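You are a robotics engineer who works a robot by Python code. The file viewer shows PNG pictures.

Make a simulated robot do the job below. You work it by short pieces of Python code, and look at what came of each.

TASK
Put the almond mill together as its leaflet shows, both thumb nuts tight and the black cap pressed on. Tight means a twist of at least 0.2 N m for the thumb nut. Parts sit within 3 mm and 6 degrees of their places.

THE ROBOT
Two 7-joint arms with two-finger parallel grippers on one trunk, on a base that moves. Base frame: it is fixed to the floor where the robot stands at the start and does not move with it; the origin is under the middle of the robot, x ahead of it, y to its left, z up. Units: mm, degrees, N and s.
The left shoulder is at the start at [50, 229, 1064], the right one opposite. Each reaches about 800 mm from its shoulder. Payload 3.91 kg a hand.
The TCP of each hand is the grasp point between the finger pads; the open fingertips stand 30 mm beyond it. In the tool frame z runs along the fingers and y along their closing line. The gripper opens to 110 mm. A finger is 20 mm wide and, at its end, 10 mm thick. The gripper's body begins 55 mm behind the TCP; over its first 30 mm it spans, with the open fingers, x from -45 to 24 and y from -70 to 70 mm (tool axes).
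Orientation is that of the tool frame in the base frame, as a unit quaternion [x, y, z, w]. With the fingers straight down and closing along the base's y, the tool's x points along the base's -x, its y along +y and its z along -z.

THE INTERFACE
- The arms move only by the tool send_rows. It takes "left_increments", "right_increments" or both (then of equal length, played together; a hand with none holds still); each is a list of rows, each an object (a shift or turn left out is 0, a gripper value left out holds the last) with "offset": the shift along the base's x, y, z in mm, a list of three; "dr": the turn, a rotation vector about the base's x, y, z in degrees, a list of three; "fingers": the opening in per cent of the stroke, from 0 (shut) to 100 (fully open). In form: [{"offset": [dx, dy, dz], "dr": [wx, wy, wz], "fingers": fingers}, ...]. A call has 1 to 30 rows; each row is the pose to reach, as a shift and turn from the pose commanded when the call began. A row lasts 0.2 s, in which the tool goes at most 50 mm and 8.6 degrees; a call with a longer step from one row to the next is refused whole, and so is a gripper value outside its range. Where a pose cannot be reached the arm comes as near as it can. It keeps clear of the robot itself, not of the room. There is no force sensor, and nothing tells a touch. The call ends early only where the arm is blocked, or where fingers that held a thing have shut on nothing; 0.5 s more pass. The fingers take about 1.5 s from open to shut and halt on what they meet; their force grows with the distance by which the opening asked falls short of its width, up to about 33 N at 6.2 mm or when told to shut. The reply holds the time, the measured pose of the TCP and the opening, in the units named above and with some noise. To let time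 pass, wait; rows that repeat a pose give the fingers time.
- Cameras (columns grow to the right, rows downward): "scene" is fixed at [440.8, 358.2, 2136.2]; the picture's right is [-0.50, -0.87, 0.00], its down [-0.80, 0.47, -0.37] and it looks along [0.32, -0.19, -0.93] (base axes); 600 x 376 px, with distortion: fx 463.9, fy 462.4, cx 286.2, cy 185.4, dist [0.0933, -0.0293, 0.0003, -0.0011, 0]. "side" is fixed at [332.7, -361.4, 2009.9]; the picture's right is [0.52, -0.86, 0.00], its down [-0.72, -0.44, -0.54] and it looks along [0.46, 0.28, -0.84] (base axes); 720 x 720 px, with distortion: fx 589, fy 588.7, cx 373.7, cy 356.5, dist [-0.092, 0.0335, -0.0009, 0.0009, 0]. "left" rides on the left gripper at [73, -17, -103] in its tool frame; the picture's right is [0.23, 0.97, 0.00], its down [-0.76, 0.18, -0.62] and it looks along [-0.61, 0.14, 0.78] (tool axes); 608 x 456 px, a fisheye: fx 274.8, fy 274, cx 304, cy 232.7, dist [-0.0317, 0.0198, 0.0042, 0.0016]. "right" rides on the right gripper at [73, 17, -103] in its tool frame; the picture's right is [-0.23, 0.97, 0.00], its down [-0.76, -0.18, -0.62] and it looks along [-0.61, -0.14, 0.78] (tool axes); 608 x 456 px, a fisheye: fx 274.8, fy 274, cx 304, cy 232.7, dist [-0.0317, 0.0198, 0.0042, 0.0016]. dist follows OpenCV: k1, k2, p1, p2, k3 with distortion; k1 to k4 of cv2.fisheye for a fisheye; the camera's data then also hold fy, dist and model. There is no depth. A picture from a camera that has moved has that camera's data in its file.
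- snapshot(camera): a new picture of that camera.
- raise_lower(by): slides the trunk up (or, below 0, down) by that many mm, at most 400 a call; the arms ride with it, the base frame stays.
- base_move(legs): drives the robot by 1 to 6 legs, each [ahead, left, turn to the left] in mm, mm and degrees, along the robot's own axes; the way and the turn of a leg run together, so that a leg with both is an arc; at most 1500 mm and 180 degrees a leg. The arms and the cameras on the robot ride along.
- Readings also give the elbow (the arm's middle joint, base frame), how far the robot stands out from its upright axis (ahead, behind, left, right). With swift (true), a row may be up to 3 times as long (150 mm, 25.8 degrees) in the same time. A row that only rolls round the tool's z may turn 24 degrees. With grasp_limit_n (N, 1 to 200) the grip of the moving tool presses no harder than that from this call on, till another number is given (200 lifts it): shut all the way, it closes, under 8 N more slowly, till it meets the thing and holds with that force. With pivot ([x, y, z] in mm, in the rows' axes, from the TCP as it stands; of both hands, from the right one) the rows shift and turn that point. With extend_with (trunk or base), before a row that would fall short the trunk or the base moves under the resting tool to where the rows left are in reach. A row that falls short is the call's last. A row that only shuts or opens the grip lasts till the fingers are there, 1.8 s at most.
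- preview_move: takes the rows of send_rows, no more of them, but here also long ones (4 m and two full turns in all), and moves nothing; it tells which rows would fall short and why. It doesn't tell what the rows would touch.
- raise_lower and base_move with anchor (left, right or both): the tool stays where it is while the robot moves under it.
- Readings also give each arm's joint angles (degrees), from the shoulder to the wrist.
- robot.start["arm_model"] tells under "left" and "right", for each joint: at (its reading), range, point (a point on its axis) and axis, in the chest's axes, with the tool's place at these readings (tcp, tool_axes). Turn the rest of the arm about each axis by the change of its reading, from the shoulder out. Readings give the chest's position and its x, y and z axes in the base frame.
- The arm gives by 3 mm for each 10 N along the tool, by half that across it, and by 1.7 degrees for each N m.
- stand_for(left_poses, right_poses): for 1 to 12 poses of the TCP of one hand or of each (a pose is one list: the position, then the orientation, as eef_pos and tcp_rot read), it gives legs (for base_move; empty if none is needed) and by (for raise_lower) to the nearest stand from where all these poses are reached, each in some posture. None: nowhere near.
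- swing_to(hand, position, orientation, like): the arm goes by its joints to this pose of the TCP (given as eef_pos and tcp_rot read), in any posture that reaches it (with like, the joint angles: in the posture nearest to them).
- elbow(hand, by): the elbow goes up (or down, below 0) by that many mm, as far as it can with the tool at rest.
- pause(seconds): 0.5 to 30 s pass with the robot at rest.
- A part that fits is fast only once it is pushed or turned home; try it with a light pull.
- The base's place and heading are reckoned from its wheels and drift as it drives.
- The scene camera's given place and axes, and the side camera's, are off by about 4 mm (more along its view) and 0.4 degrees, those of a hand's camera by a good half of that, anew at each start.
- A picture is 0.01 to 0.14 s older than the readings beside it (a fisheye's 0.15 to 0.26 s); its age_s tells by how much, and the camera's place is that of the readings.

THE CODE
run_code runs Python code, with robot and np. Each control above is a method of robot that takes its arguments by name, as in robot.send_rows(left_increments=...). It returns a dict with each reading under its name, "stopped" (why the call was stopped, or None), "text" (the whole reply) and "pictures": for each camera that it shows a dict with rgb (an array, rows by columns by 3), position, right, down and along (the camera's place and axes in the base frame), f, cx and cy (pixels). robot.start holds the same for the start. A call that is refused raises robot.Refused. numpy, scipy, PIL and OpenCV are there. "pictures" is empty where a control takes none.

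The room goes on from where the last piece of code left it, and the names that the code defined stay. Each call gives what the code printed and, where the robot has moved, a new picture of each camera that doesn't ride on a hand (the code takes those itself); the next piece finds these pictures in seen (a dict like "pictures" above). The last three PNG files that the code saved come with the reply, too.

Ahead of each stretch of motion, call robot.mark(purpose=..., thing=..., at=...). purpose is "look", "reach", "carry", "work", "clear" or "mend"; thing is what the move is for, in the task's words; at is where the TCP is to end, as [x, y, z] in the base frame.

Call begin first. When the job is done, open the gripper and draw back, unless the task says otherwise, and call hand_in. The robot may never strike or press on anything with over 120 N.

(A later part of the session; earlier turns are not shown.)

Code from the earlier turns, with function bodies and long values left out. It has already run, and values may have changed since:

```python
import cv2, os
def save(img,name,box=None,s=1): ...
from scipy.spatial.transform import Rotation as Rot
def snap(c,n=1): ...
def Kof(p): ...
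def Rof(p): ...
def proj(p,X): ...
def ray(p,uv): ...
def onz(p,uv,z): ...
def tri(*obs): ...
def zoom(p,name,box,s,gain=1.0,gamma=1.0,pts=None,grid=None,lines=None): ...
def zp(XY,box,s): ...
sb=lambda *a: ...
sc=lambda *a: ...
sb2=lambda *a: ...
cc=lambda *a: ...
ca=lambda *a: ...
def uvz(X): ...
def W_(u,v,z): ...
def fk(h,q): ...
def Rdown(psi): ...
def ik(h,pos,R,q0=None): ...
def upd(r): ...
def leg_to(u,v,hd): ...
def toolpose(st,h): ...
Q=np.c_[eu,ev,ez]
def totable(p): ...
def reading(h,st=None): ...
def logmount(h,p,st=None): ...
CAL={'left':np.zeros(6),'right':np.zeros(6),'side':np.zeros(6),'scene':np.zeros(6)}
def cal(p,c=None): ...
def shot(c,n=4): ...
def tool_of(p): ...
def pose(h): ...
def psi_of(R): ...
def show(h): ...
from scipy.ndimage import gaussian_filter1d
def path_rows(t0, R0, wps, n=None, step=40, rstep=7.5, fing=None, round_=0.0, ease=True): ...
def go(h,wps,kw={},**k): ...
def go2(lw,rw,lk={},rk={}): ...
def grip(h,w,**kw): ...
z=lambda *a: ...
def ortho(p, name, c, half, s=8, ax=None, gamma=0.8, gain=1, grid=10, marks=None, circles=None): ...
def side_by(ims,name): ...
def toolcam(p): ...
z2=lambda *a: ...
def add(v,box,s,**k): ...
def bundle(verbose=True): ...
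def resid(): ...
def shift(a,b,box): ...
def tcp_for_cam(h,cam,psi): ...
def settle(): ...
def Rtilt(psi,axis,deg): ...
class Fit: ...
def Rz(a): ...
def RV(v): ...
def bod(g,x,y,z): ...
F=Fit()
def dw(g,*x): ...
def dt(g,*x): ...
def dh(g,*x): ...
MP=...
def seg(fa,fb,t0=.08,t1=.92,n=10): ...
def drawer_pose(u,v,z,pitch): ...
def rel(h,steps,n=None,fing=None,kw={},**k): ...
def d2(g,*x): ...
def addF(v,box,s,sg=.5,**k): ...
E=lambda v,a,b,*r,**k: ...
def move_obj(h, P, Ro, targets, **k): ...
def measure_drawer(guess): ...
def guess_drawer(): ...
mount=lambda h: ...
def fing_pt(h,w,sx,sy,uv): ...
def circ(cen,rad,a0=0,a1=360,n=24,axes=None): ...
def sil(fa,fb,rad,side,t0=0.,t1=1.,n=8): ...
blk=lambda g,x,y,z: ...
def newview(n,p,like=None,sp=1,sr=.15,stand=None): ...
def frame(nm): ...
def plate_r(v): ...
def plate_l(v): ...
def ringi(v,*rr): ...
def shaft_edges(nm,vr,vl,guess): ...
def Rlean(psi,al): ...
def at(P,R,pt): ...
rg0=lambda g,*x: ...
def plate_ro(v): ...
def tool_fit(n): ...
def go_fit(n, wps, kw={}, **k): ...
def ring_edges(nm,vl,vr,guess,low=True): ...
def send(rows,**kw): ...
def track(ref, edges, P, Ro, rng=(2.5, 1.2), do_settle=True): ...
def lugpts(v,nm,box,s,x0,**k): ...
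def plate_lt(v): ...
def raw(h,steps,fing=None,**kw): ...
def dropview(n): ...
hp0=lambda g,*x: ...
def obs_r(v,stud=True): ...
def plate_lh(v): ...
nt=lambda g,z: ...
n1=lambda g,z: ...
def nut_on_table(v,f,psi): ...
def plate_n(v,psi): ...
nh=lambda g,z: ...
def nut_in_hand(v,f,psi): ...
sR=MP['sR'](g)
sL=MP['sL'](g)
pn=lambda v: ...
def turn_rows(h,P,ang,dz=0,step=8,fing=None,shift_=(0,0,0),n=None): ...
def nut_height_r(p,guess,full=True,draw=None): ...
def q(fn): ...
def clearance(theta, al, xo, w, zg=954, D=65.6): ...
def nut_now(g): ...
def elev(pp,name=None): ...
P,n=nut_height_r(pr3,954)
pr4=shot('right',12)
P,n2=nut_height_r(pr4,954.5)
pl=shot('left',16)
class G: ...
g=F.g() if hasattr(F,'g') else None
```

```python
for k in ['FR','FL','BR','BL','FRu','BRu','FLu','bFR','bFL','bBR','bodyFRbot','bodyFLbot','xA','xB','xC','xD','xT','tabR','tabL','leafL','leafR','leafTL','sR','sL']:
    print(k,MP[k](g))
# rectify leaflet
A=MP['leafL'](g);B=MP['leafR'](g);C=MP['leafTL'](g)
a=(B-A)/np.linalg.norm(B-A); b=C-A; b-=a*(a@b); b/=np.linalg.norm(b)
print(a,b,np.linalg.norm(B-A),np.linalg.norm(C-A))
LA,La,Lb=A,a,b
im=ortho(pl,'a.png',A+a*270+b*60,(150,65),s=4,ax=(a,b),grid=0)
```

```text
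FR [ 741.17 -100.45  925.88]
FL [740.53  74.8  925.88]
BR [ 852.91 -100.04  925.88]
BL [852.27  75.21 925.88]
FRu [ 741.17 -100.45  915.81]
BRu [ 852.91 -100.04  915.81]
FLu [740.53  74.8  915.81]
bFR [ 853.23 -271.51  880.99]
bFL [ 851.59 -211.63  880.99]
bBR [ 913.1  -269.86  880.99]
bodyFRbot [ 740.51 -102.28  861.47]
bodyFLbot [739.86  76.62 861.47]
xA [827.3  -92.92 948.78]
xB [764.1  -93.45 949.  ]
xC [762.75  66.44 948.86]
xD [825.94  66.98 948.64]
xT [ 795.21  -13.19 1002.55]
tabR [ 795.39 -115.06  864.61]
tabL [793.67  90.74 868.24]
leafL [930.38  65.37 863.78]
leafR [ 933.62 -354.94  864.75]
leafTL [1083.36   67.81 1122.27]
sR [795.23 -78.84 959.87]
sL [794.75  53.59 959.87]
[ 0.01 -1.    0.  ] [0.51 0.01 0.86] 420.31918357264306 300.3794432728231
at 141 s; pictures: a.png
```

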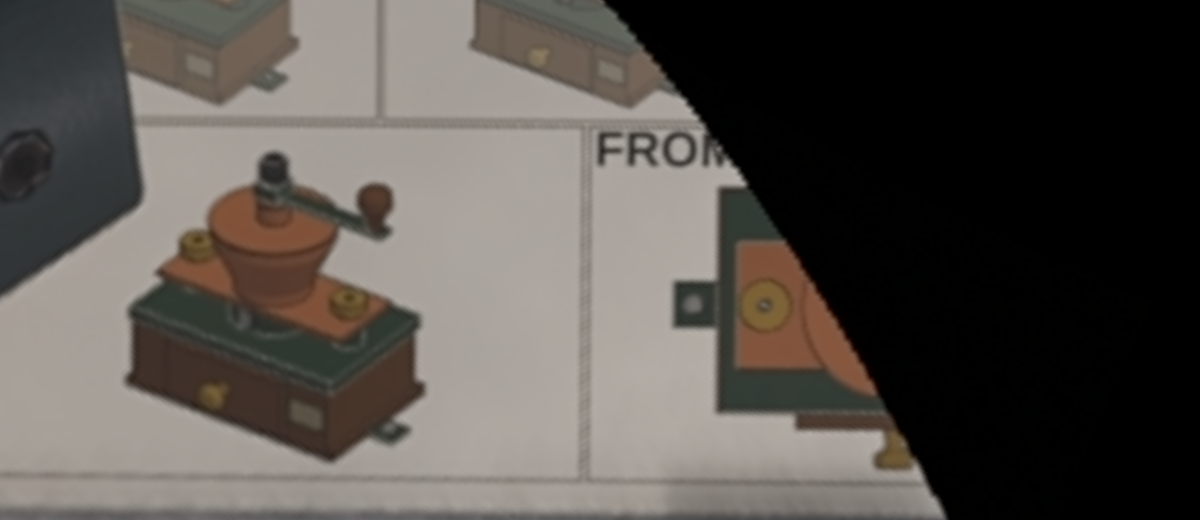

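```python
im=ortho(pl,'a.png',A+a*189+b*48,(42,42),s=13,ax=(a,b),grid=0,gamma=.7)
```

```text
at 141 s; pictures: a.png
```

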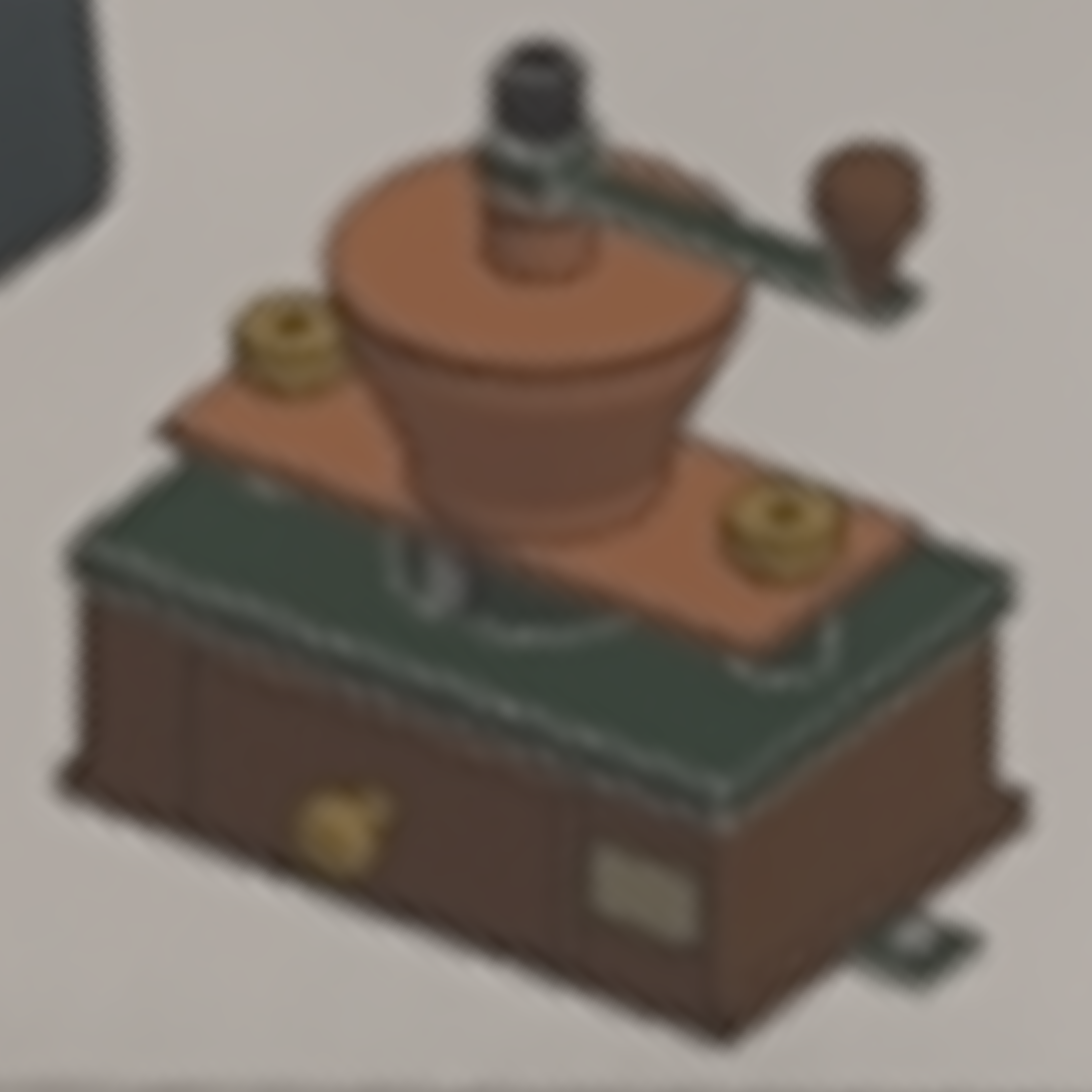

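```python
def fingerpts(w):
    pts=[]
    for z in np.r_[np.arange(-55,26,2.),26,27,28,29,30]:
        hw=10.7 if z>-45 else 12.5
        if z>27: hw=7.7+np.sqrt(max(9-(z-27)**2,0))
        for s in(-1,1):
            for x in np.linspace(-1,1,7)*hw:
                for y in np.linspace(0,11 if z>0 else 16.5,5): pts.append((x,s*(w/2+y),z))
    return np.array(pts)
def clr(theta,al,xo,zt,w,zg=956.5,D=65.6):
    R=Rlean(180+theta,al); t=np.array([0,0,zg])-R@[xo,0,zt]
    X=t+fingerpts(w)@R.T; h=X[:,2]-944.7; rr=np.hypot(X[:,0]+D,X[:,1]); Rh=np.interp(h,[0,12,55,58],[30,31,46,46])
    gap=np.where(h<=58,rr-Rh,np.hypot(np.maximum(rr-46,0),h-58)).min()
    Bd=t+np.array([(x,y,z) for x in np.linspace(-45,24,12) for y in np.linspace(-72,72,40) for z in(-55,-62,-70,-78,-85)])@R.T
    rb=np.hypot(Bd[:,0]+D,Bd[:,1])
    gs=np.hypot(np.maximum(rb-5,0),np.maximum(Bd[:,2]-1049,0)).min(); gh=np.hypot(np.maximum(rb-46,0),np.maximum(Bd[:,2]-1003,0)).min()
    return np.round([gap,gs,gh,X[:,2].min()-948.5],1)
for al in [20,25,28,32,36,40]:
    for xo in [0,2]:
        print(al,xo,[ (th,clr(th,al,xo,27,33).tolist()) for th in (50,60,70,80)])
```

```text
20 0 [(50, [3.6, 42.7, 37.0, 2.5]), (60, [-1.9, 33.3, 33.8, 2.5]), (70, [-6.8, 22.9, 30.3, 2.5]), (80, [-10.7, 11.9, 26.6, 2.5])]
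20 2 [(50, [5.6, 44.5, 37.1, 1.9]), (60, [-0.1, 35.2, 33.8, 1.9]), (70, [-5.2, 24.8, 30.4, 1.9]), (80, [-9.6, 13.8, 26.5, 1.9])]
25 0 [(50, [6.2, 50.1, 38.3, 2.0]), (60, [0.9, 40.7, 34.4, 2.0]), (70, [-4.0, 30.3, 29.9, 2.0]), (80, [-8.7, 19.3, 25.3, 2.0])]
25 2 [(50, [8.2, 51.9, 38.2, 1.1]), (60, [2.7, 42.5, 34.3, 1.1]), (70, [-2.3, 32.2, 29.9, 1.1]), (80, [-7.4, 21.1, 25.3, 1.1])]
28 0 [(50, [7.2, 54.5, 39.2, 1.6]), (60, [2.3, 45.1, 34.8, 1.6]), (70, [-2.5, 34.7, 30.0, 1.6]), (80, [-7.3, 23.7, 24.7, 1.6])]
28 2 [(50, [9.0, 56.2, 39.2, 0.6]), (60, [4.1, 46.9, 34.8, 0.6]), (70, [-1.0, 36.5, 30.0, 0.6]), (80, [-6.0, 25.5, 24.7, 0.6])]
32 0 [(50, [7.3, 60.3, 40.6, 1.0]), (60, [4.1, 50.9, 35.6, 1.0]), (70, [-1.0, 40.5, 30.1, 1.0]), (80, [-5.4, 29.5, 24.4, 1.0])]
32 2 [(50, [9.0, 62.0, 40.5, -0.0]), (60, [6.0, 52.6, 35.6, -0.0]), (70, [0.6, 42.2, 30.1, -0.0]), (80, [-4.1, 31.2, 24.3, -0.0])]
36 0 [(50, [7.3, 66.0, 42.1, 0.5]), (60, [4.9, 56.6, 36.6, 0.5]), (70, [0.6, 46.2, 30.7, 0.5]), (80, [-4.1, 35.2, 24.0, 0.5])]
36 2 [(50, [9.1, 67.6, 42.2, -0.6]), (60, [6.3, 58.2, 36.6, -0.6]), (70, [2.2, 47.8, 30.6, -0.6]), (80, [-2.8, 36.8, 24.2, -0.6])]
40 0 [(50, [7.4, 71.5, 44.0, 0.1]), (60, [4.9, 62.1, 38.0, 0.1]), (70, [2.3, 51.8, 31.2, 0.1]), (80, [-2.8, 40.7, 24.2, 0.1])]
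40 2 [(50, [9.2, 73.0, 44.2, -1.2]), (60, [6.4, 63.7, 38.0, -1.2]), (70, [3.9, 53.3, 31.3, -1.2]), (80, [-1.4, 42.2, 24.1, -1.2])]
at 141 s; pictures: none, as the robot has not moved
```

```python
def pv(lw=None,rw=None):
    kw={}
    for h,w in (('left',lw),('right',rw)):
        if w is None: continue
        t,R=pose(h)
        kw[h+'_increments']=[{'offset':(Q@(np.array(P)-t)).tolist(),'dr':np.degrees(Q@Rot.from_matrix(R2@R.T).as_rotvec()).tolist()} for P,R2 in w]
    r=robot.preview_move(**kw); print(r['text'])
def to_read(P,st='s3'):
    o=F.v[st]; return Rz(-o[2])@(np.array(P,float)-[800+o[0],o[1],0])+[800,0,0]
print(F.v['s3'],to_read(sR),to_read(sL),to_read([622.8,-5.5,869.5]))
TP=np.array([0,0,27.5]); AL=28
N1=to_read([622.8,-5.5,869.5]); SLr=to_read([sL[0],sL[1],962.5]); SRr=to_read([sR[0],sR[1],962])
tr,Rr=pose('right')
lw=[((786,-90,1045),Rdown(235)),at(N1+[0,0,40],Rlean(235,AL),TP),at(N1,Rlean(235,AL),TP),at(N1+[0,0,80],Rlean(235,AL),TP),at(SLr+[0,0,20],Rlean(325,AL),TP)]+[at(SLr,Rlean(270+th,AL),TP) for th in (55,28,0,-28,-55)]
rw=[(tr,Rr)]*4+[at(SRr+[0,0,20],Rlean(145,AL),TP)]+[at(SRr,Rlean(90+th,AL),TP) for th in (55,28,0,-28,-55)]
pv(lw,rw)
for h,ps in (('left',325),('right',145)):
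    t,R=at([0,0,0],Rlean(ps,AL),TP); print(h,t+R@mount(h)[0])
```

```text
[2.53 3.65 0.47] [792.03 -82.43 959.87] [792.63  50.   959.87] [620.2   -7.69 869.5 ]
every row is in reach
left [ 11.51  11.72 150.83]
right [  8.    15.52 150.86]
at 141 s; pictures: scene, side
```

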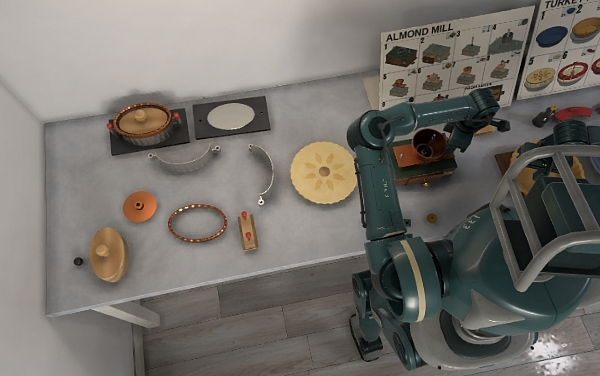

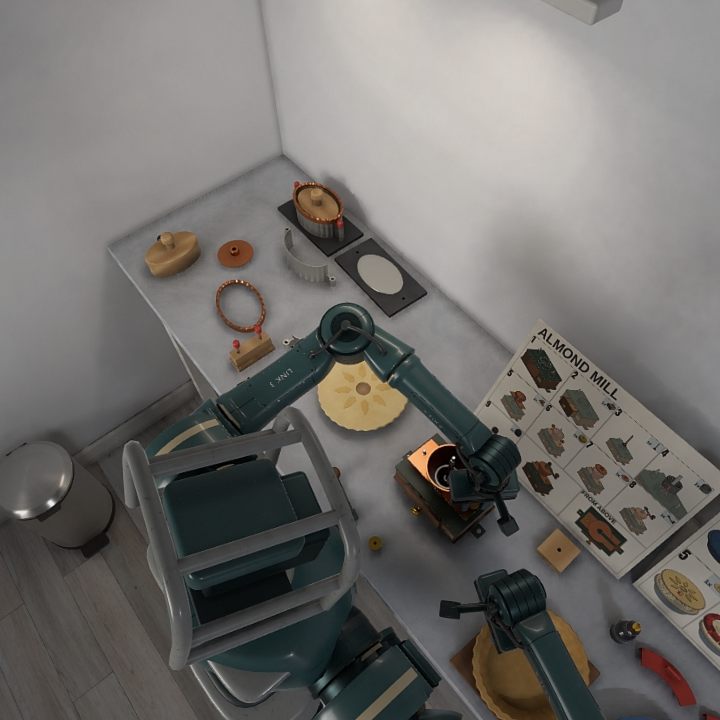

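```python
hov=at(N1+[0,0,32],Rlean(235,AL),TP)
robot.mark(purpose='reach',thing='thumb nut',at=W_(*at(N1,Rlean(235,AL),TP)[0]).tolist())
grip('left',34)
t,R=pose('left')
rows=path_rows(t,R,[(t+[-3,-4,45],R),(t+[-25,5,70],R),((660,-15,1010),Rlean(235,14)),hov],step=36,round_=.25)
for i,r in enumerate(rows):
    if i>=4: r['fingers']=42/1.1
print(np.array([Q.T@r['offset'] for r in rows])+t)
send({'left':rows}); settle()
pl=shot('left',10); zoom(pl,'a.png',(200,110,400,290),5,gamma=.7)
```

```text
["left joints allow a turn about the tool's z of: [130.0, -240.0]"]
left tcp [793.04 -89.54 990.74] psi 235.30 tilt [-0.27  0.06] w 34.1 q [103.7, 0.2, -102.4, 87.2, -75.1, 78.9, -41.1] elb [ 739.  199. 1234.]
   miss [ 2.49 -2.05  3.58 -0.54  0.13 -0.13] sum [ 4.95 -0.23  0.51 -0.04  0.06 -0.34]
[[ 792.26  -90.58 1002.46]
 [ 790.08  -92.5  1027.33]
 [ 773.69  -86.71 1053.38]
 [ 748.76  -72.12 1051.68]
 [ 722.41  -55.17 1039.32]
 [ 696.07  -38.21 1026.94]
 [ 669.87  -21.37 1014.38]
 [ 652.53  -10.88  990.53]
 [ 640.65   -4.32  959.7 ]
 [ 631.76    0.6   936.57]
 [ 627.6     2.89  925.78]]
["left joints allow a turn about the tool's z of: [140.0, -290.0]"]
left tcp [626.76   0.88 924.77] psi 235.47 tilt [-15.13 -21.86] w 42.4 q [90.2, 31.9, -106.3, 131.8, -87.1, 53.1, -29.9] elb [ 710.  365. 1158.]
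   miss [-0.85 -2.01 -1.01  0.33 -0.15  0.43] sum [ 4.11 -2.24 -0.5   0.28 -0.1   0.09]
at 145 s; pictures: scene, side, a.png
```

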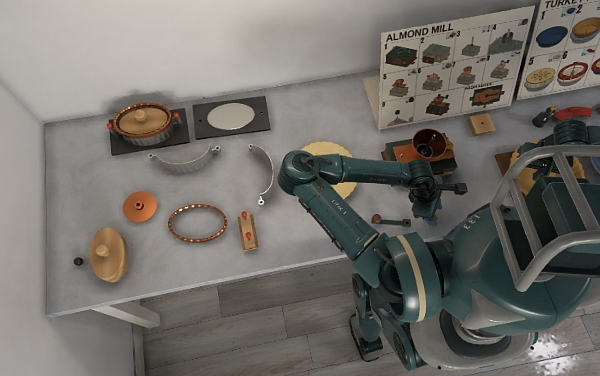

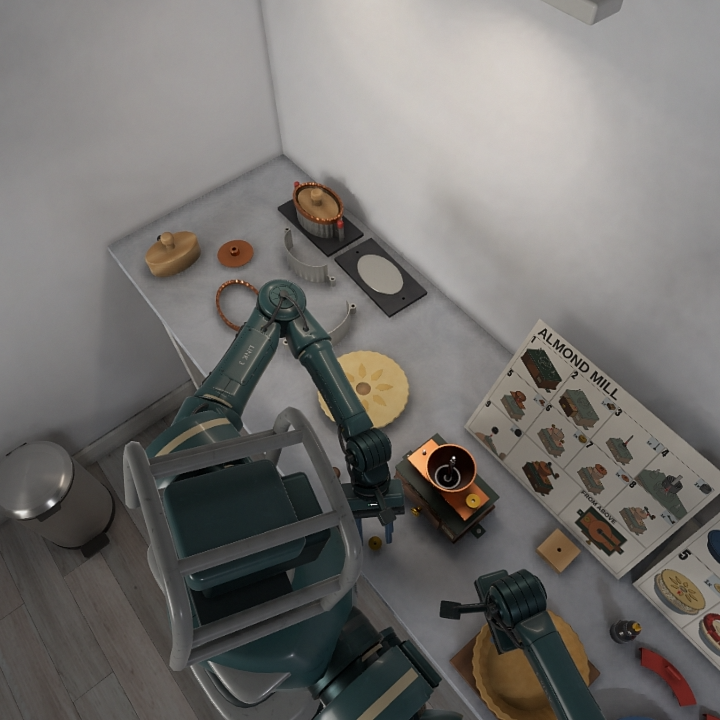

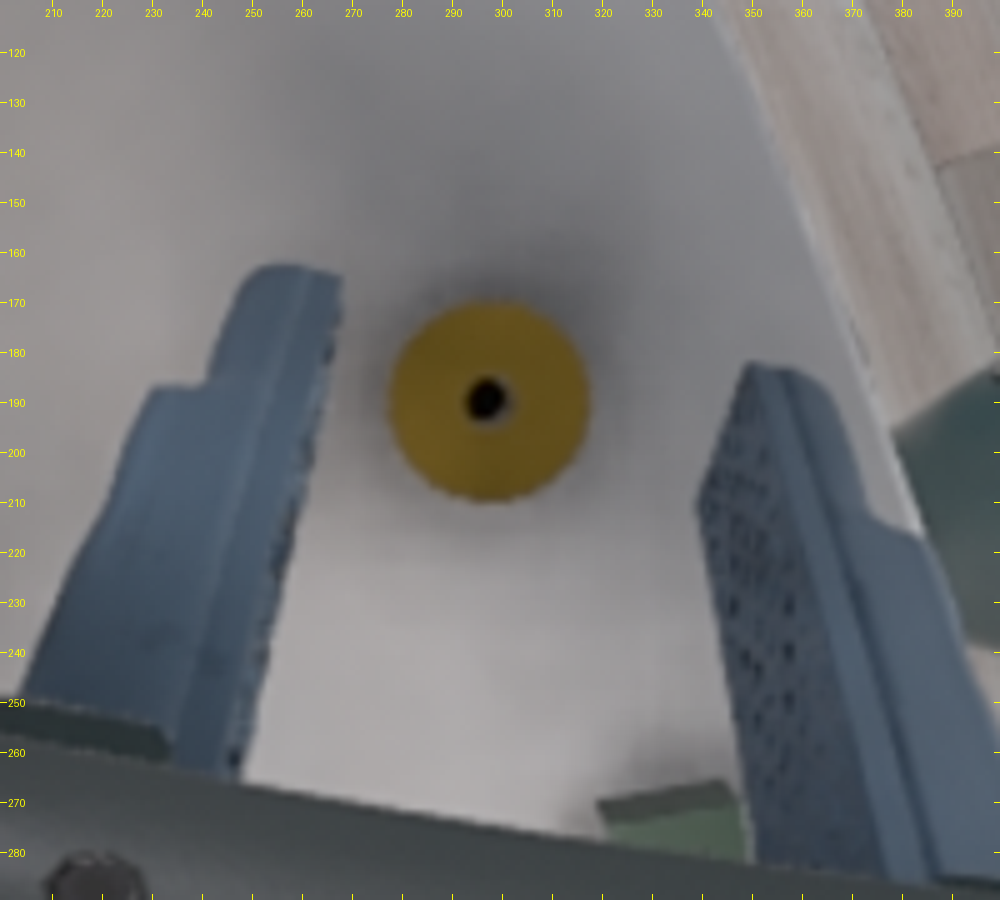

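```python
from scipy.optimize import least_squares
def fitc(p,c,r,arcs=((0,360),),rng=1.5,it=3,pol=0,n=72):
    # horizontal circle at height c[2]; returns centre, radius, rms
    c=np.array(c,float); im=p['flt'].astype(np.float32)
    ang=np.radians(np.concatenate([np.arange(a0,a1,360/n) for a0,a1 in arcs])); U=np.c_[np.cos(ang),np.sin(ang),0*ang]
    for k in range(it):
        rg=rng if k==0 else min(rng,1.0); ds=np.arange(-rg-1,rg+1.01,.1)
        X=c+(r+ds)[None,:,None]*U[:,None]; uv=proj(p,X.reshape(-1,3)).reshape(len(ang),-1,2).astype(np.float32)
        pr_=cv2.remap(im,uv[...,0],uv[...,1],cv2.INTER_CUBIC); gr=gaussian_filter1d(pr_,3,axis=1,order=1); m=np.linalg.norm(gr,axis=2)
        if pol: m=m*(np.sign(gr.sum(2))==pol)
        m=m[:,10:-10]; j=m.argmax(1); ok=(j>0)&(j<m.shape[1]-1); Pp=(c+(r+ds[10:-10][j])[:,None]*U)[ok,:2]
        s=least_squares(lambda x:np.hypot(*(Pp-x[:2]).T)-x[2],[c[0],c[1],r],loss='cauchy',f_scale=.2); c[:2]=s.x[:2]; r=s.x[2]
    return c,r,float(np.median(abs(s.fun))),int(ok.sum())
def intool(p,X):
    t,R=tool_of(p); return R.T@(np.array(X)-t)
c0=onz(pl,(297.5,189.5),874); c,r,e,k=fitc(pl,c0,13); print(c0,c,r,e,k,pl['position'], 'z by scale',pl['position'][2]-(pl['position'][2]-874)*12.97/r)
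t,R=pose('left'); print(t+R@TP, Rot.from_matrix(R@Rlean(235,AL).T).as_rotvec(degrees=True))
print(F.v['e_tleft'],F.v['e_tright'],F.v['c_left'],CAL['left'],F.v['c_right'],CAL['right'])
```

```text
[621.41  -9.07 874.  ] [621.5   -8.72 874.  ] 12.968846239342076 0.0932964244788188 72 [ 631.65  -21.49 1048.07] z by scale 873.9845137058552
[619.67  -9.59 900.51] [ 0.36 -0.17  0.44]
[-0.43 -0.48 -0.17 -0.01  0.01  0.01] [-0.4  -0.11 -0.02 -0.    0.01  0.  ] [-0.73  0.02  3.24 -0.11  0.03 -0.05] [-0.73  0.02  3.24 -0.11  0.03 -0.05] [ 2.6  -0.91  1.38 -0.05 -0.35 -0.02] [ 2.6  -0.91  1.38 -0.05 -0.35 -0.02]
at 145 s; pictures: none, as the robot has not moved
```

```python
go('left',[at([621.4,-8.6,870.0],R,TP)],step=20)
t,R=pose('left'); print(t+R@TP)
```

```text
["left joints allow a turn about the tool's z of: [140.0, -200.0]"]
left tcp [627.7    1.93 894.19] psi 235.42 tilt [-15.16 -21.81] w 42.4 q [86.4, 31.4, -109.3, 129.7, -92.0, 51.2, -30.7] elb [ 709.  361. 1141.]
   miss [-0.95  0.05 -0.18  0.    0.03 -0.07] sum [ 3.15 -2.19 -0.68  0.29 -0.07  0.02]
[620.42  -8.54 869.82]
at 146 s; pictures: scene, side
```

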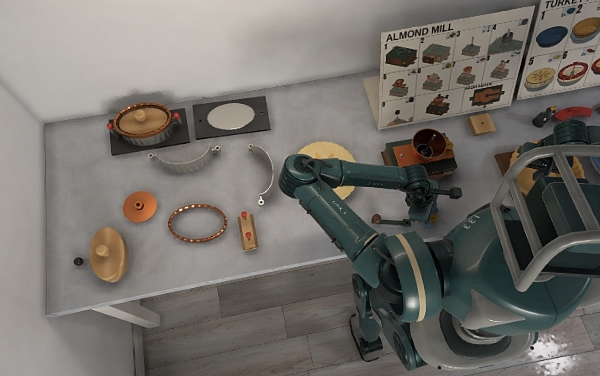

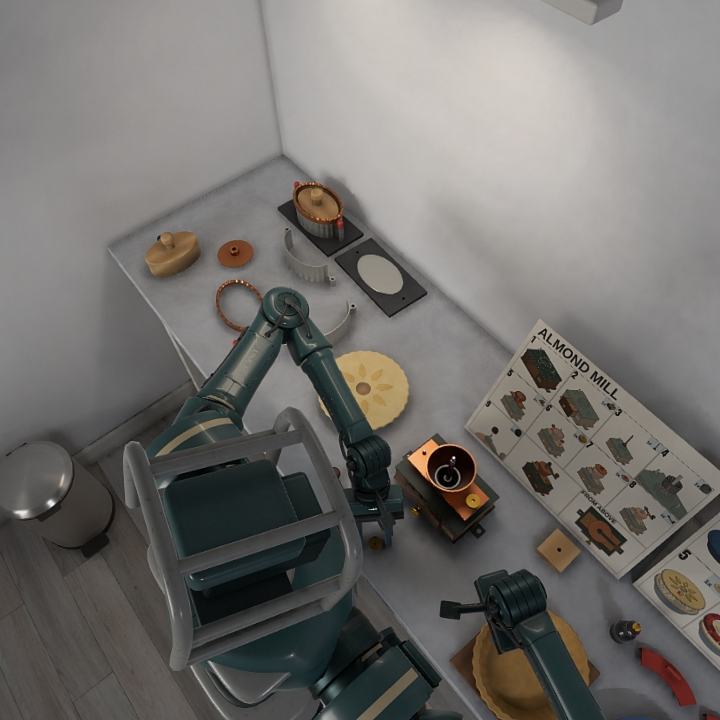

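```python
grip('left',0)
pl=shot('left',10); c,r,e,k=fitc(pl,[621,-8.4,874],13,arcs=((235-60,235+60),(55-60,55+60))); print(c,r,e,k,intool(pl,c-[0,0,4.5]))
ch,rh,e,k=fitc(pl,c,3.2,rng=.8); print(ch,rh,e,k)
pl_grip=pl; t_g,R_g=tool_of(pl); NT=intool(pl,c); NZ=R_g.T@[0,0,1.]
zoom(pl,'a.png',(250,150,360,260),8,gamma=.7)
```

```text
["left joints allow a turn about the tool's z of: [140.0, -200.0]"]
left tcp [627.62   2.11 893.99] psi 235.43 tilt [-15.16 -21.82] w 24.6 q [86.4, 31.4, -109.4, 129.7, -92.1, 51.2, -30.7] elb [ 709.  361. 1141.]
   miss [-0.08  0.18 -0.2  -0.    0.    0.01] sum [ 3.07 -2.01 -0.88  0.28 -0.06  0.03]
[619.94  -7.75 874.  ] 13.09793058393279 0.08492532172979139 46 [-0.3   0.68 27.48]
[619.86  -7.68 874.  ] 3.1995350898277155 0.01764167348210033 54
at 147 s; pictures: scene, side, a.png
```

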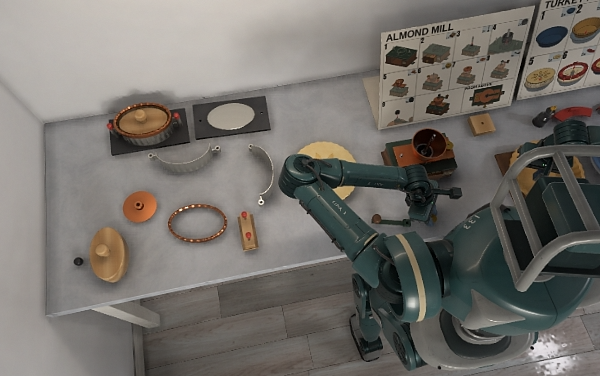

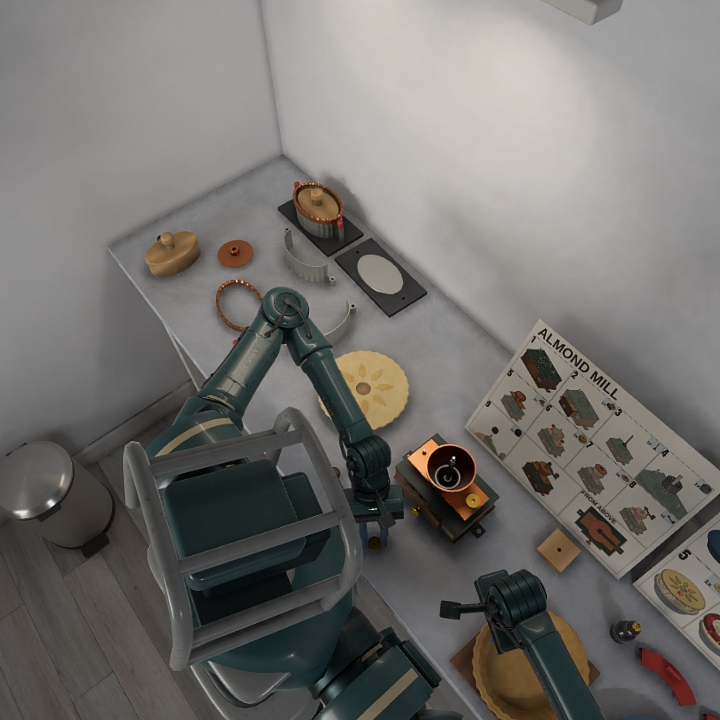

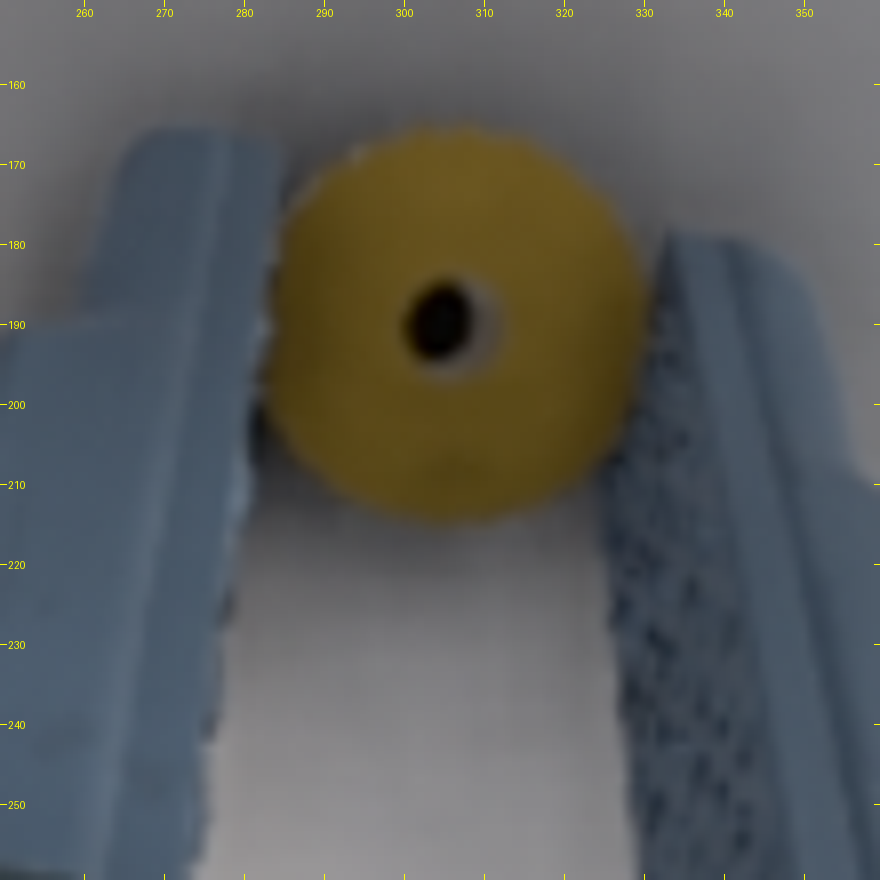

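```python
for zg in (972,962.5,959,956.5):
    print(zg,[(th,clr(th,28,0,27.5,33 if zg<970 else 24.6,zg=zg)[0]) for th in (35,40,45,50,53,56)])
HC=to_read([795,-13.2,0])
def gap_pose(t,R,w):
    X=t+fingerpts(w)@R.T; h=X[:,2]-944.7; rr=np.hypot(*(X[:,:2]-HC[:2]).T); Rh=np.interp(h,[0,12,55,58],[30,31,46,46])
    gap=np.where(h<=58,rr-Rh,np.hypot(np.maximum(rr-46,0),h-58)).min()
    rn=np.hypot(*(X[:,:2]-SRr[:2]).T); gn=np.hypot(np.maximum(rn-13,0),np.maximum(X[:,2]-966.5,0)).min()
    d=np.abs(X[:,:2]-HC[:2]); gb=np.sqrt(np.maximum(d[:,0]-58,0)**2+np.maximum(d[:,1]-90,0)**2+np.maximum(X[:,2]-926,0)**2).min()
    gp=np.sqrt(np.maximum(d[:,0]-32,0)**2+np.maximum(d[:,1]-80,0)**2+np.maximum(X[:,2]-949,0)**2).min()
    return np.round([gap,gn,gb,gp],1)
def rows_poses(h,rows):
    t,R=pose(h); return [(t+Q.T@r['offset'],RV(Q.T@np.array(r['dr']))@R) for r in rows]
tl,Rl=pose('left'); tr,Rr=pose('right')
RL=Rz(310-235.4)@R_g
lw=[(tl+[0,0,60],Rz(8)@R_g),at([715,75,1000],Rz(52)@R_g,NT),at([SLr[0]-8,SLr[1]+22,985],RL,NT),at([SLr[0],SLr[1],977],RL,NT)]
RR=Rlean(140,AL)
rw=[at([760,-175,985],Rlean(142,24),TP),at([SRr[0]+14,SRr[1]-20,978],RR,TP)]
a=path_rows(tl,Rl,lw,step=34,round_=.25); b=path_rows(tr,Rr,rw,n=len(a),round_=.4,fing=35)
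for (t1,R1),(t2,R2) in zip(rows_poses('left',a),rows_poses('right',b)): print(t1+R1@NT,gap_pose(t1,R1,24.6),t2+R2@TP,gap_pose(t2,R2,35))
print(robot.preview_move(left_increments=a,right_increments=b)['text'])
```

```text
972 [(35, np.float64(8.5)), (40, np.float64(6.9)), (45, np.float64(5.5)), (50, np.float64(4.3)), (53, np.float64(3.4)), (56, np.float64(2.0))]
962.5 [(35, np.float64(10.7)), (40, np.float64(8.7)), (45, np.float64(6.8)), (50, np.float64(5.1)), (53, np.float64(4.0)), (56, np.float64(2.3))]
959 [(35, np.float64(12.0)), (40, np.float64(9.9)), (45, np.float64(8.0)), (50, np.float64(6.3)), (53, np.float64(5.2)), (56, np.float64(3.6))]
956.5 [(35, np.float64(12.8)), (40, np.float64(10.7)), (45, np.float64(8.9)), (50, np.float64(7.2)), (53, np.float64(6.1)), (56, np.float64(4.4))]
[620.2   -7.94 885.09] [ 94.9 142.   66.2  88.5] [ 671.7  -248.23  959.27] [180.6 157.7 129.8 145.9]
[620.76  -8.33 908.86] [ 90.5 142.8  74.   92.3] [ 680.61 -240.83  961.69] [170.3 147.2 120.3 136.4]
[624.89  -5.62 935.45] [ 81.7 141.4  77.4  97.3] [ 692.52 -230.93  964.99] [156.1 133.6 108.3 122.5]
[639.22   6.79 946.66] [ 77.3 136.2  70.3  87.1] [ 704.46 -221.01  968.38] [142.1 120.6  97.6 108.7]
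[654.07  19.82 957.14] [ 69.3 132.8  59.   76.8] [ 716.44 -211.05  971.85] [128.6 107.7  88.8  95.6]
[668.96  33.04 967.63] [ 62.2 131.1  51.5  67.4] [ 728.46 -201.07  975.4 ] [115.9  93.   82.4  83.7]
[683.88  46.44 978.12] [ 58.4 133.9  49.7  56.1] [ 740.51 -191.01  978.98] [104.   78.8  77.5  73.5]
[698.81  60.03 988.6 ] [ 56.4 141.4  53.9  49.1] [ 752.35 -180.26  982.15] [92.7 65.  73.  65.3]
[714.18  72.75 998.04] [ 56.1 151.5  62.8  50.4] [ 763.59 -167.42  983.52] [80.1 50.4 66.8 55.9]
[734.75  73.97 995.76] [ 51.8 146.2  60.6  44.3] [ 774.24 -152.35  982.73] [65.  34.7 57.9 44.8]
[756.31  73.01 991.12] [ 42.7 133.6  54.8  37.1] [ 784.52 -136.32  981.25] [49.9 21.2 50.8 33.9]
[777.63  71.81 986.4 ] [ 30.6 123.7  50.1  27.3] [ 794.76 -120.18  979.7 ] [35.8 15.3 47.9 25.5]
[788.98  59.69 980.55] [ 16.9 108.7  44.2  21.3] [ 802.44 -108.08  978.54] [26.4 13.7 46.6 23.6]
[792.63  50.   977.  ] [ 7.8 98.4 40.6 17.7] [ 806.03 -102.43  978.  ] [22.7 14.2 46.  23. ]
every row is in reach
at 147 s; pictures: scene, side
```

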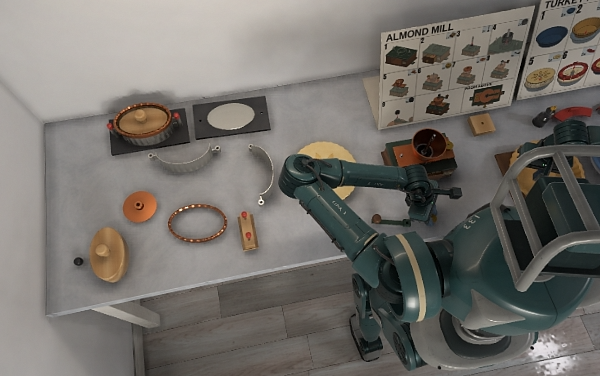

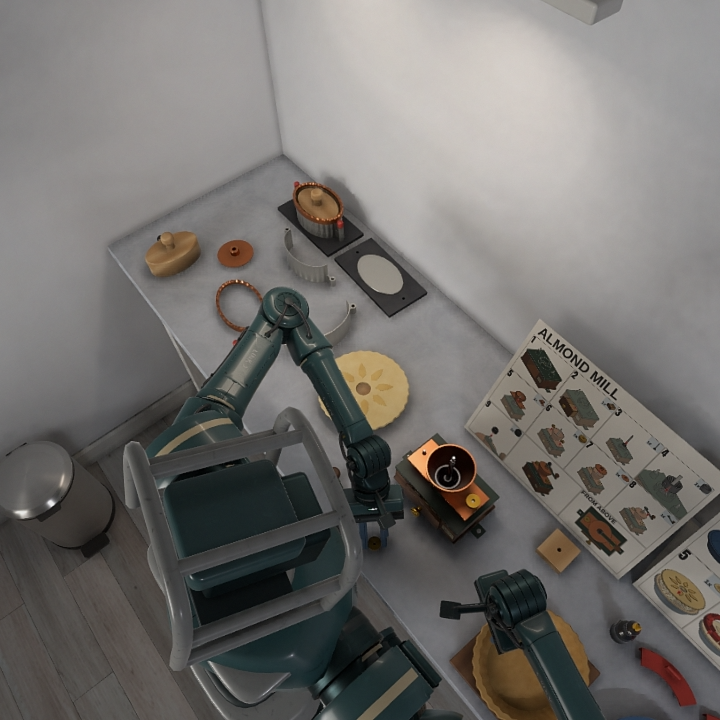

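```python
lw=[(tl+[0,0,60],Rz(8)@R_g),at([715,65,995],Rz(55)@R_g,NT),at([SLr[0]-12.5,SLr[1]+15,978],RL,NT)]
rw=[at([760,-170,985],Rlean(142,24),TP),at([SRr[0]+12,SRr[1]-12,976],RR,TP)]
a=path_rows(tl,Rl,lw,step=34,rstep=7.2,round_=.25); b=path_rows(tr,Rr,rw,n=len(a),round_=.4,fing=35)
print(np.array([np.r_[gap_pose(t1,R1,24.6),gap_pose(t2,R2,35)] for (t1,R1),(t2,R2) in zip(rows_poses('left',a),rows_poses('right',b))]).min(0))
robot.mark(purpose='carry',thing='thumb nut',at=W_(*at([SLr[0],SLr[1],967],RL,NT)[0]).tolist())
send({'left':a,'right':b}); settle()
pl=shot('left',10); pr=shot('right',10)
zoom(pl,'a.png',(190,80,420,290),4.5,gamma=.7); zoom(pr,'b.png',(190,80,420,290),4.5,gamma=.7)
```

```text
[ 25.6 115.   41.7  18.7  15.3  10.1  44.   21. ]
["left joints allow a turn about the tool's z of: [210.0, -140.0]", "right joints allow a turn about the tool's z of: [280.0, -90.0]"]
left tcp [772.12  75.35 997.3 ] psi 309.82 tilt [ 17.17 -20.45] w 24.6 q [102.3, 47.9, -103.2, 131.7, -103.3, 58.7, 37.7] elb [ 654.  432. 1207.]
   miss [-0.54  0.33 -0.69 -0.   -0.23 -0.12] sum [ 2.53 -1.68 -1.57  0.28 -0.29 -0.09]
right tcp [ 812.06 -101.78 1000.47] psi 139.99 tilt [-20.51  17.19] w 35.3 q [96.0, 35.3, -97.5, 93.4, -57.4, 82.4, -84.8] elb [ 708. -404. 1189.]
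   miss [-1.86  0.95  0.19 -0.12 -0.11  0.  ] sum [-0.09  0.43  2.26 -0.5  -0.18  0.2 ]
at 151 s; pictures: scene, side, a.png, b.png
```

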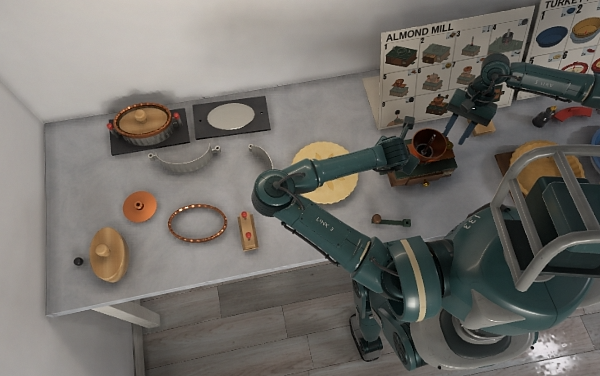

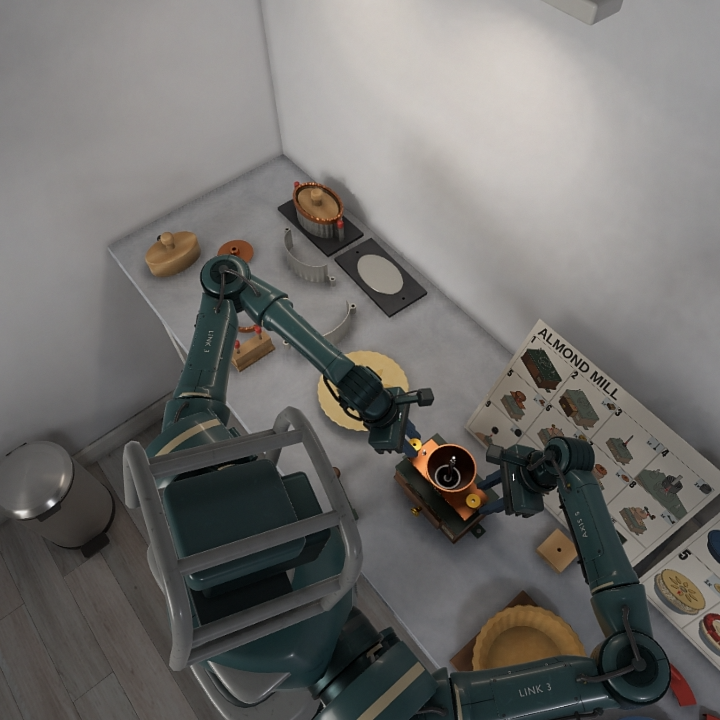

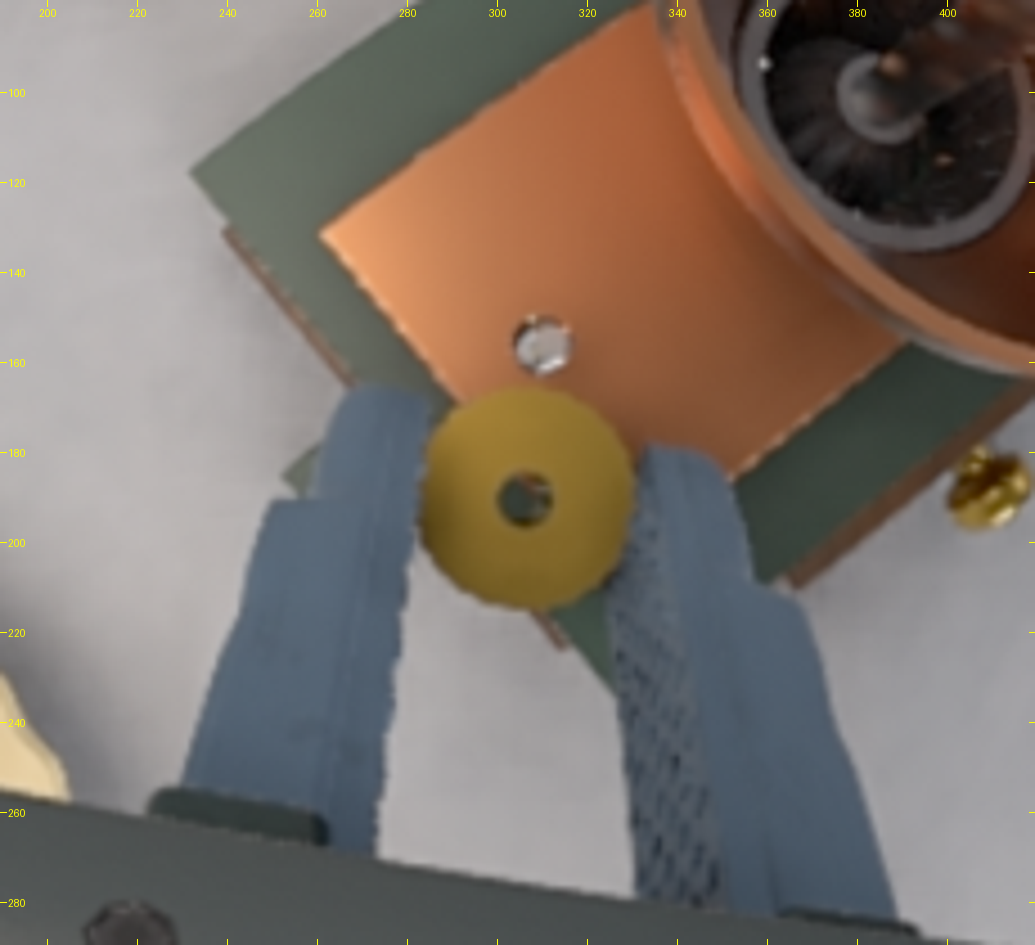

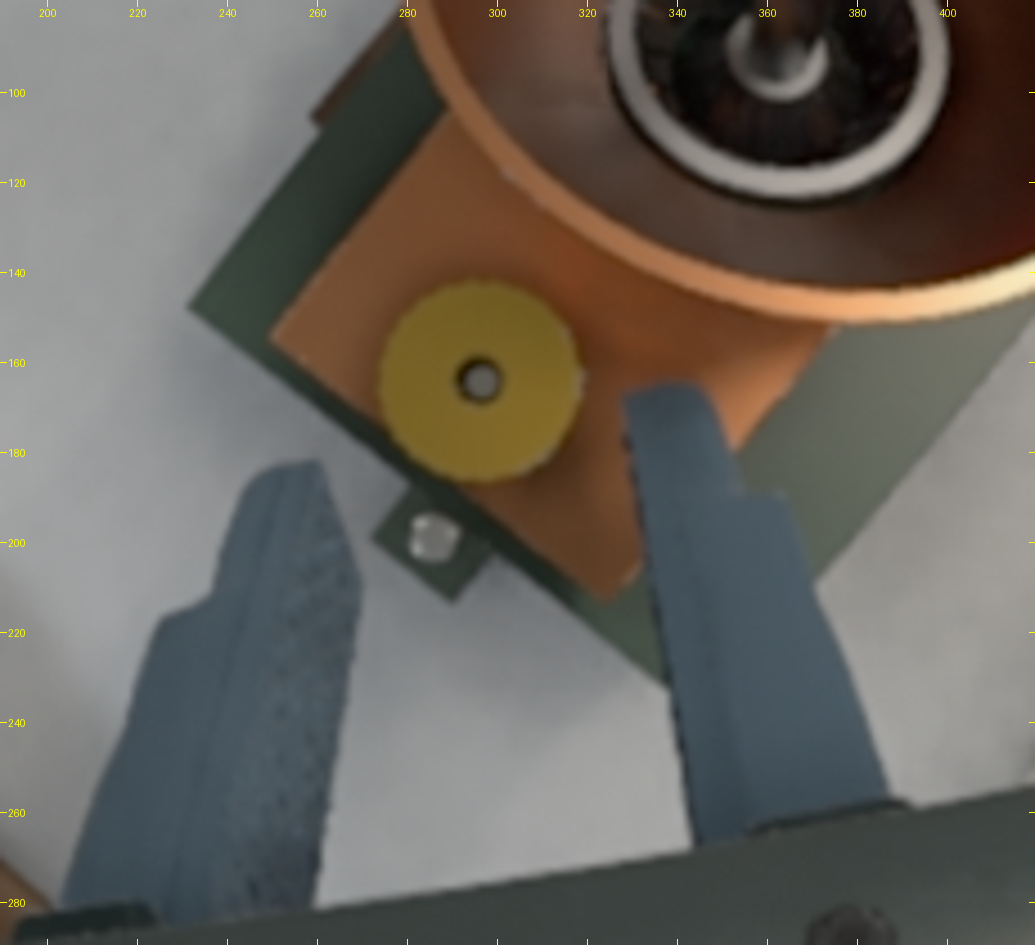

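```python
t,R=tool_of(pl); Nn=t+R@NT
c,r,e,k=fitc(pl,Nn,13,arcs=((310-60,310+60),(130-60,130+60))); print('nut',Nn,c,r,e,k,'axis',R@NZ)
s0=onz(pl,(310.2,156.6),959.9); print('stud',s0, fitc(pl,s0,2.6,rng=.6,pol=-1), fitc(pl,s0,3.2,rng=.5))
print('plate',onz(pl,zp((319,234),(190,80),4.5),948.6),to_read(MP['xD'](g)),'BL',onz(pl,zp((189,172),(190,80),4.5),925.9),to_read(MP['BL'](g)))
ims=[ortho(pl,None,s0,12,s=25,grid=2)]
c0=onz(pr,(296,164),966.5); cR,r,e,k=fitc(pr,c0,13); print('right nut',cR,r,e,k,'z',pr['position'][2]-(pr['position'][2]-966.5)*12.97/r, fitc(pr,c0,3.2,rng=.5,pol=1))
print('rim',fitc(pr,[HC[0],HC[1],1002.7],46,arcs=((200,330),)), fitc(pl,[HC[0],HC[1],1002.7],46,arcs=((30,150),)),HC)
ims.append(ortho(pr,None,cR,15,s=20,grid=2)); side_by(ims,'a.png')
```

```text
nut [779.8   65.03 977.83] [779.77  64.92 977.83] 13.133884204105325 0.09226334815053505 45 axis [-0.  0.  1.]
stud [792.29  49.48 959.9 ] (array([792.09,  49.53, 959.9 ]), np.float64(3.0800334582115085), 0.10662197928160877, 68) (array([792.1 ,  49.51, 959.9 ]), np.float64(3.103906766622501), 0.10410609749519573, 65)
plate [824.41  62.05 948.6 ] [823.93  63.13 948.64] BL [850.18  69.98 925.9 ] [850.32  71.15 925.88]
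right nut [791.3  -82.66 966.5 ] 13.085213874939118 0.09831184482335686 72 z 967.8973174772138 (array([791.38, -82.54, 966.5 ]), np.float64(3.2187128672771586), 0.011159825242391896, 72)
rim (array([ 792.  ,  -17.69, 1002.7 ]), np.float64(45.648435598234364), 0.08290313620463152, 26) (array([ 792.45,  -11.85, 1002.7 ]), np.float64(42.465616526893676), 0.09279878643618389, 22) [792.33 -16.79   0.  ]
at 151 s; pictures: a.png
```

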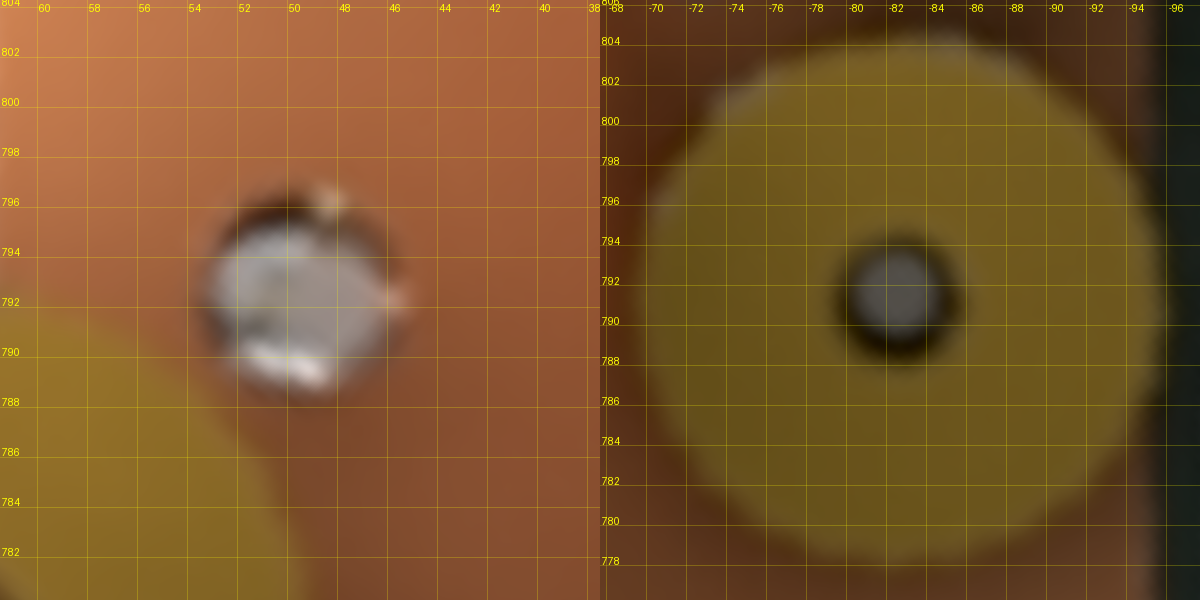

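```python
tl,Rl=pose('left'); tr,Rr=pose('right')
go2([at([791.5,49.5,975.5],RL,NT),at([792.15,48.8,974.4],RL,NT)],[at([791.35,-82.6,962.4],RR,TP)],dict(step=12),dict(step=12)); settle()
pl=shot('left',10); pr=shot('right',10)
t,R=tool_of(pl); Nn=t+R@NT; print('nut',Nn,pl['position']); t,R=tool_of(pr); print('right',t+R@TP)
cR,r,e,k=fitc(pr,[791.35,-82.6,966.5],3.2,rng=1,pol=1); print(cR,r,intool(pr,cR-[0,0,4.5]))
print('plate corner was 824.41 62.05')
side_by([ortho(pl,None,[792.1,48.7,959.9],8,s=36,grid=2),ortho(pl,None,[824.4,62.05,948.6],8,s=36,grid=2)],'a.png')
zoom(pr,'b.png',(190,80,420,290),4,gamma=.7)
```

```text
["left joints allow a turn about the tool's z of: [210.0, -140.0]", "right joints allow a turn about the tool's z of: [280.0, -90.0]"]
left tcp [786.5   60.84 995.3 ] psi 309.87 tilt [ 17.17 -20.43] w 24.6 q [101.4, 44.0, -102.7, 128.1, -103.5, 58.5, 38.2] elb [ 671.  418. 1204.]
   miss [ 1.81  2.02  0.91  0.   -0.22 -0.08] sum [ 4.35  0.34 -0.66  0.29 -0.5  -0.17]
right tcp [803.24 -89.74 987.68] psi 139.84 tilt [-20.64  17.18] w 35.3 q [94.8, 34.5, -98.0, 95.4, -58.7, 80.0, -82.9] elb [ 711. -400. 1183.]
   miss [ 2.    1.16  1.   -0.16  0.06 -0.08] sum [ 1.91  1.58  3.27 -0.65 -0.12  0.12]
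nut [793.75  50.69 974.23] [ 808.51   59.33 1117.47]
right [793.29 -81.34 963.47]
[792.14 -81.46 966.5 ] 3.206626243579427 [ 0.02 -0.82 29.17]
plate corner was 824.41 62.05
at 152 s; pictures: scene, side, a.png, b.png
```

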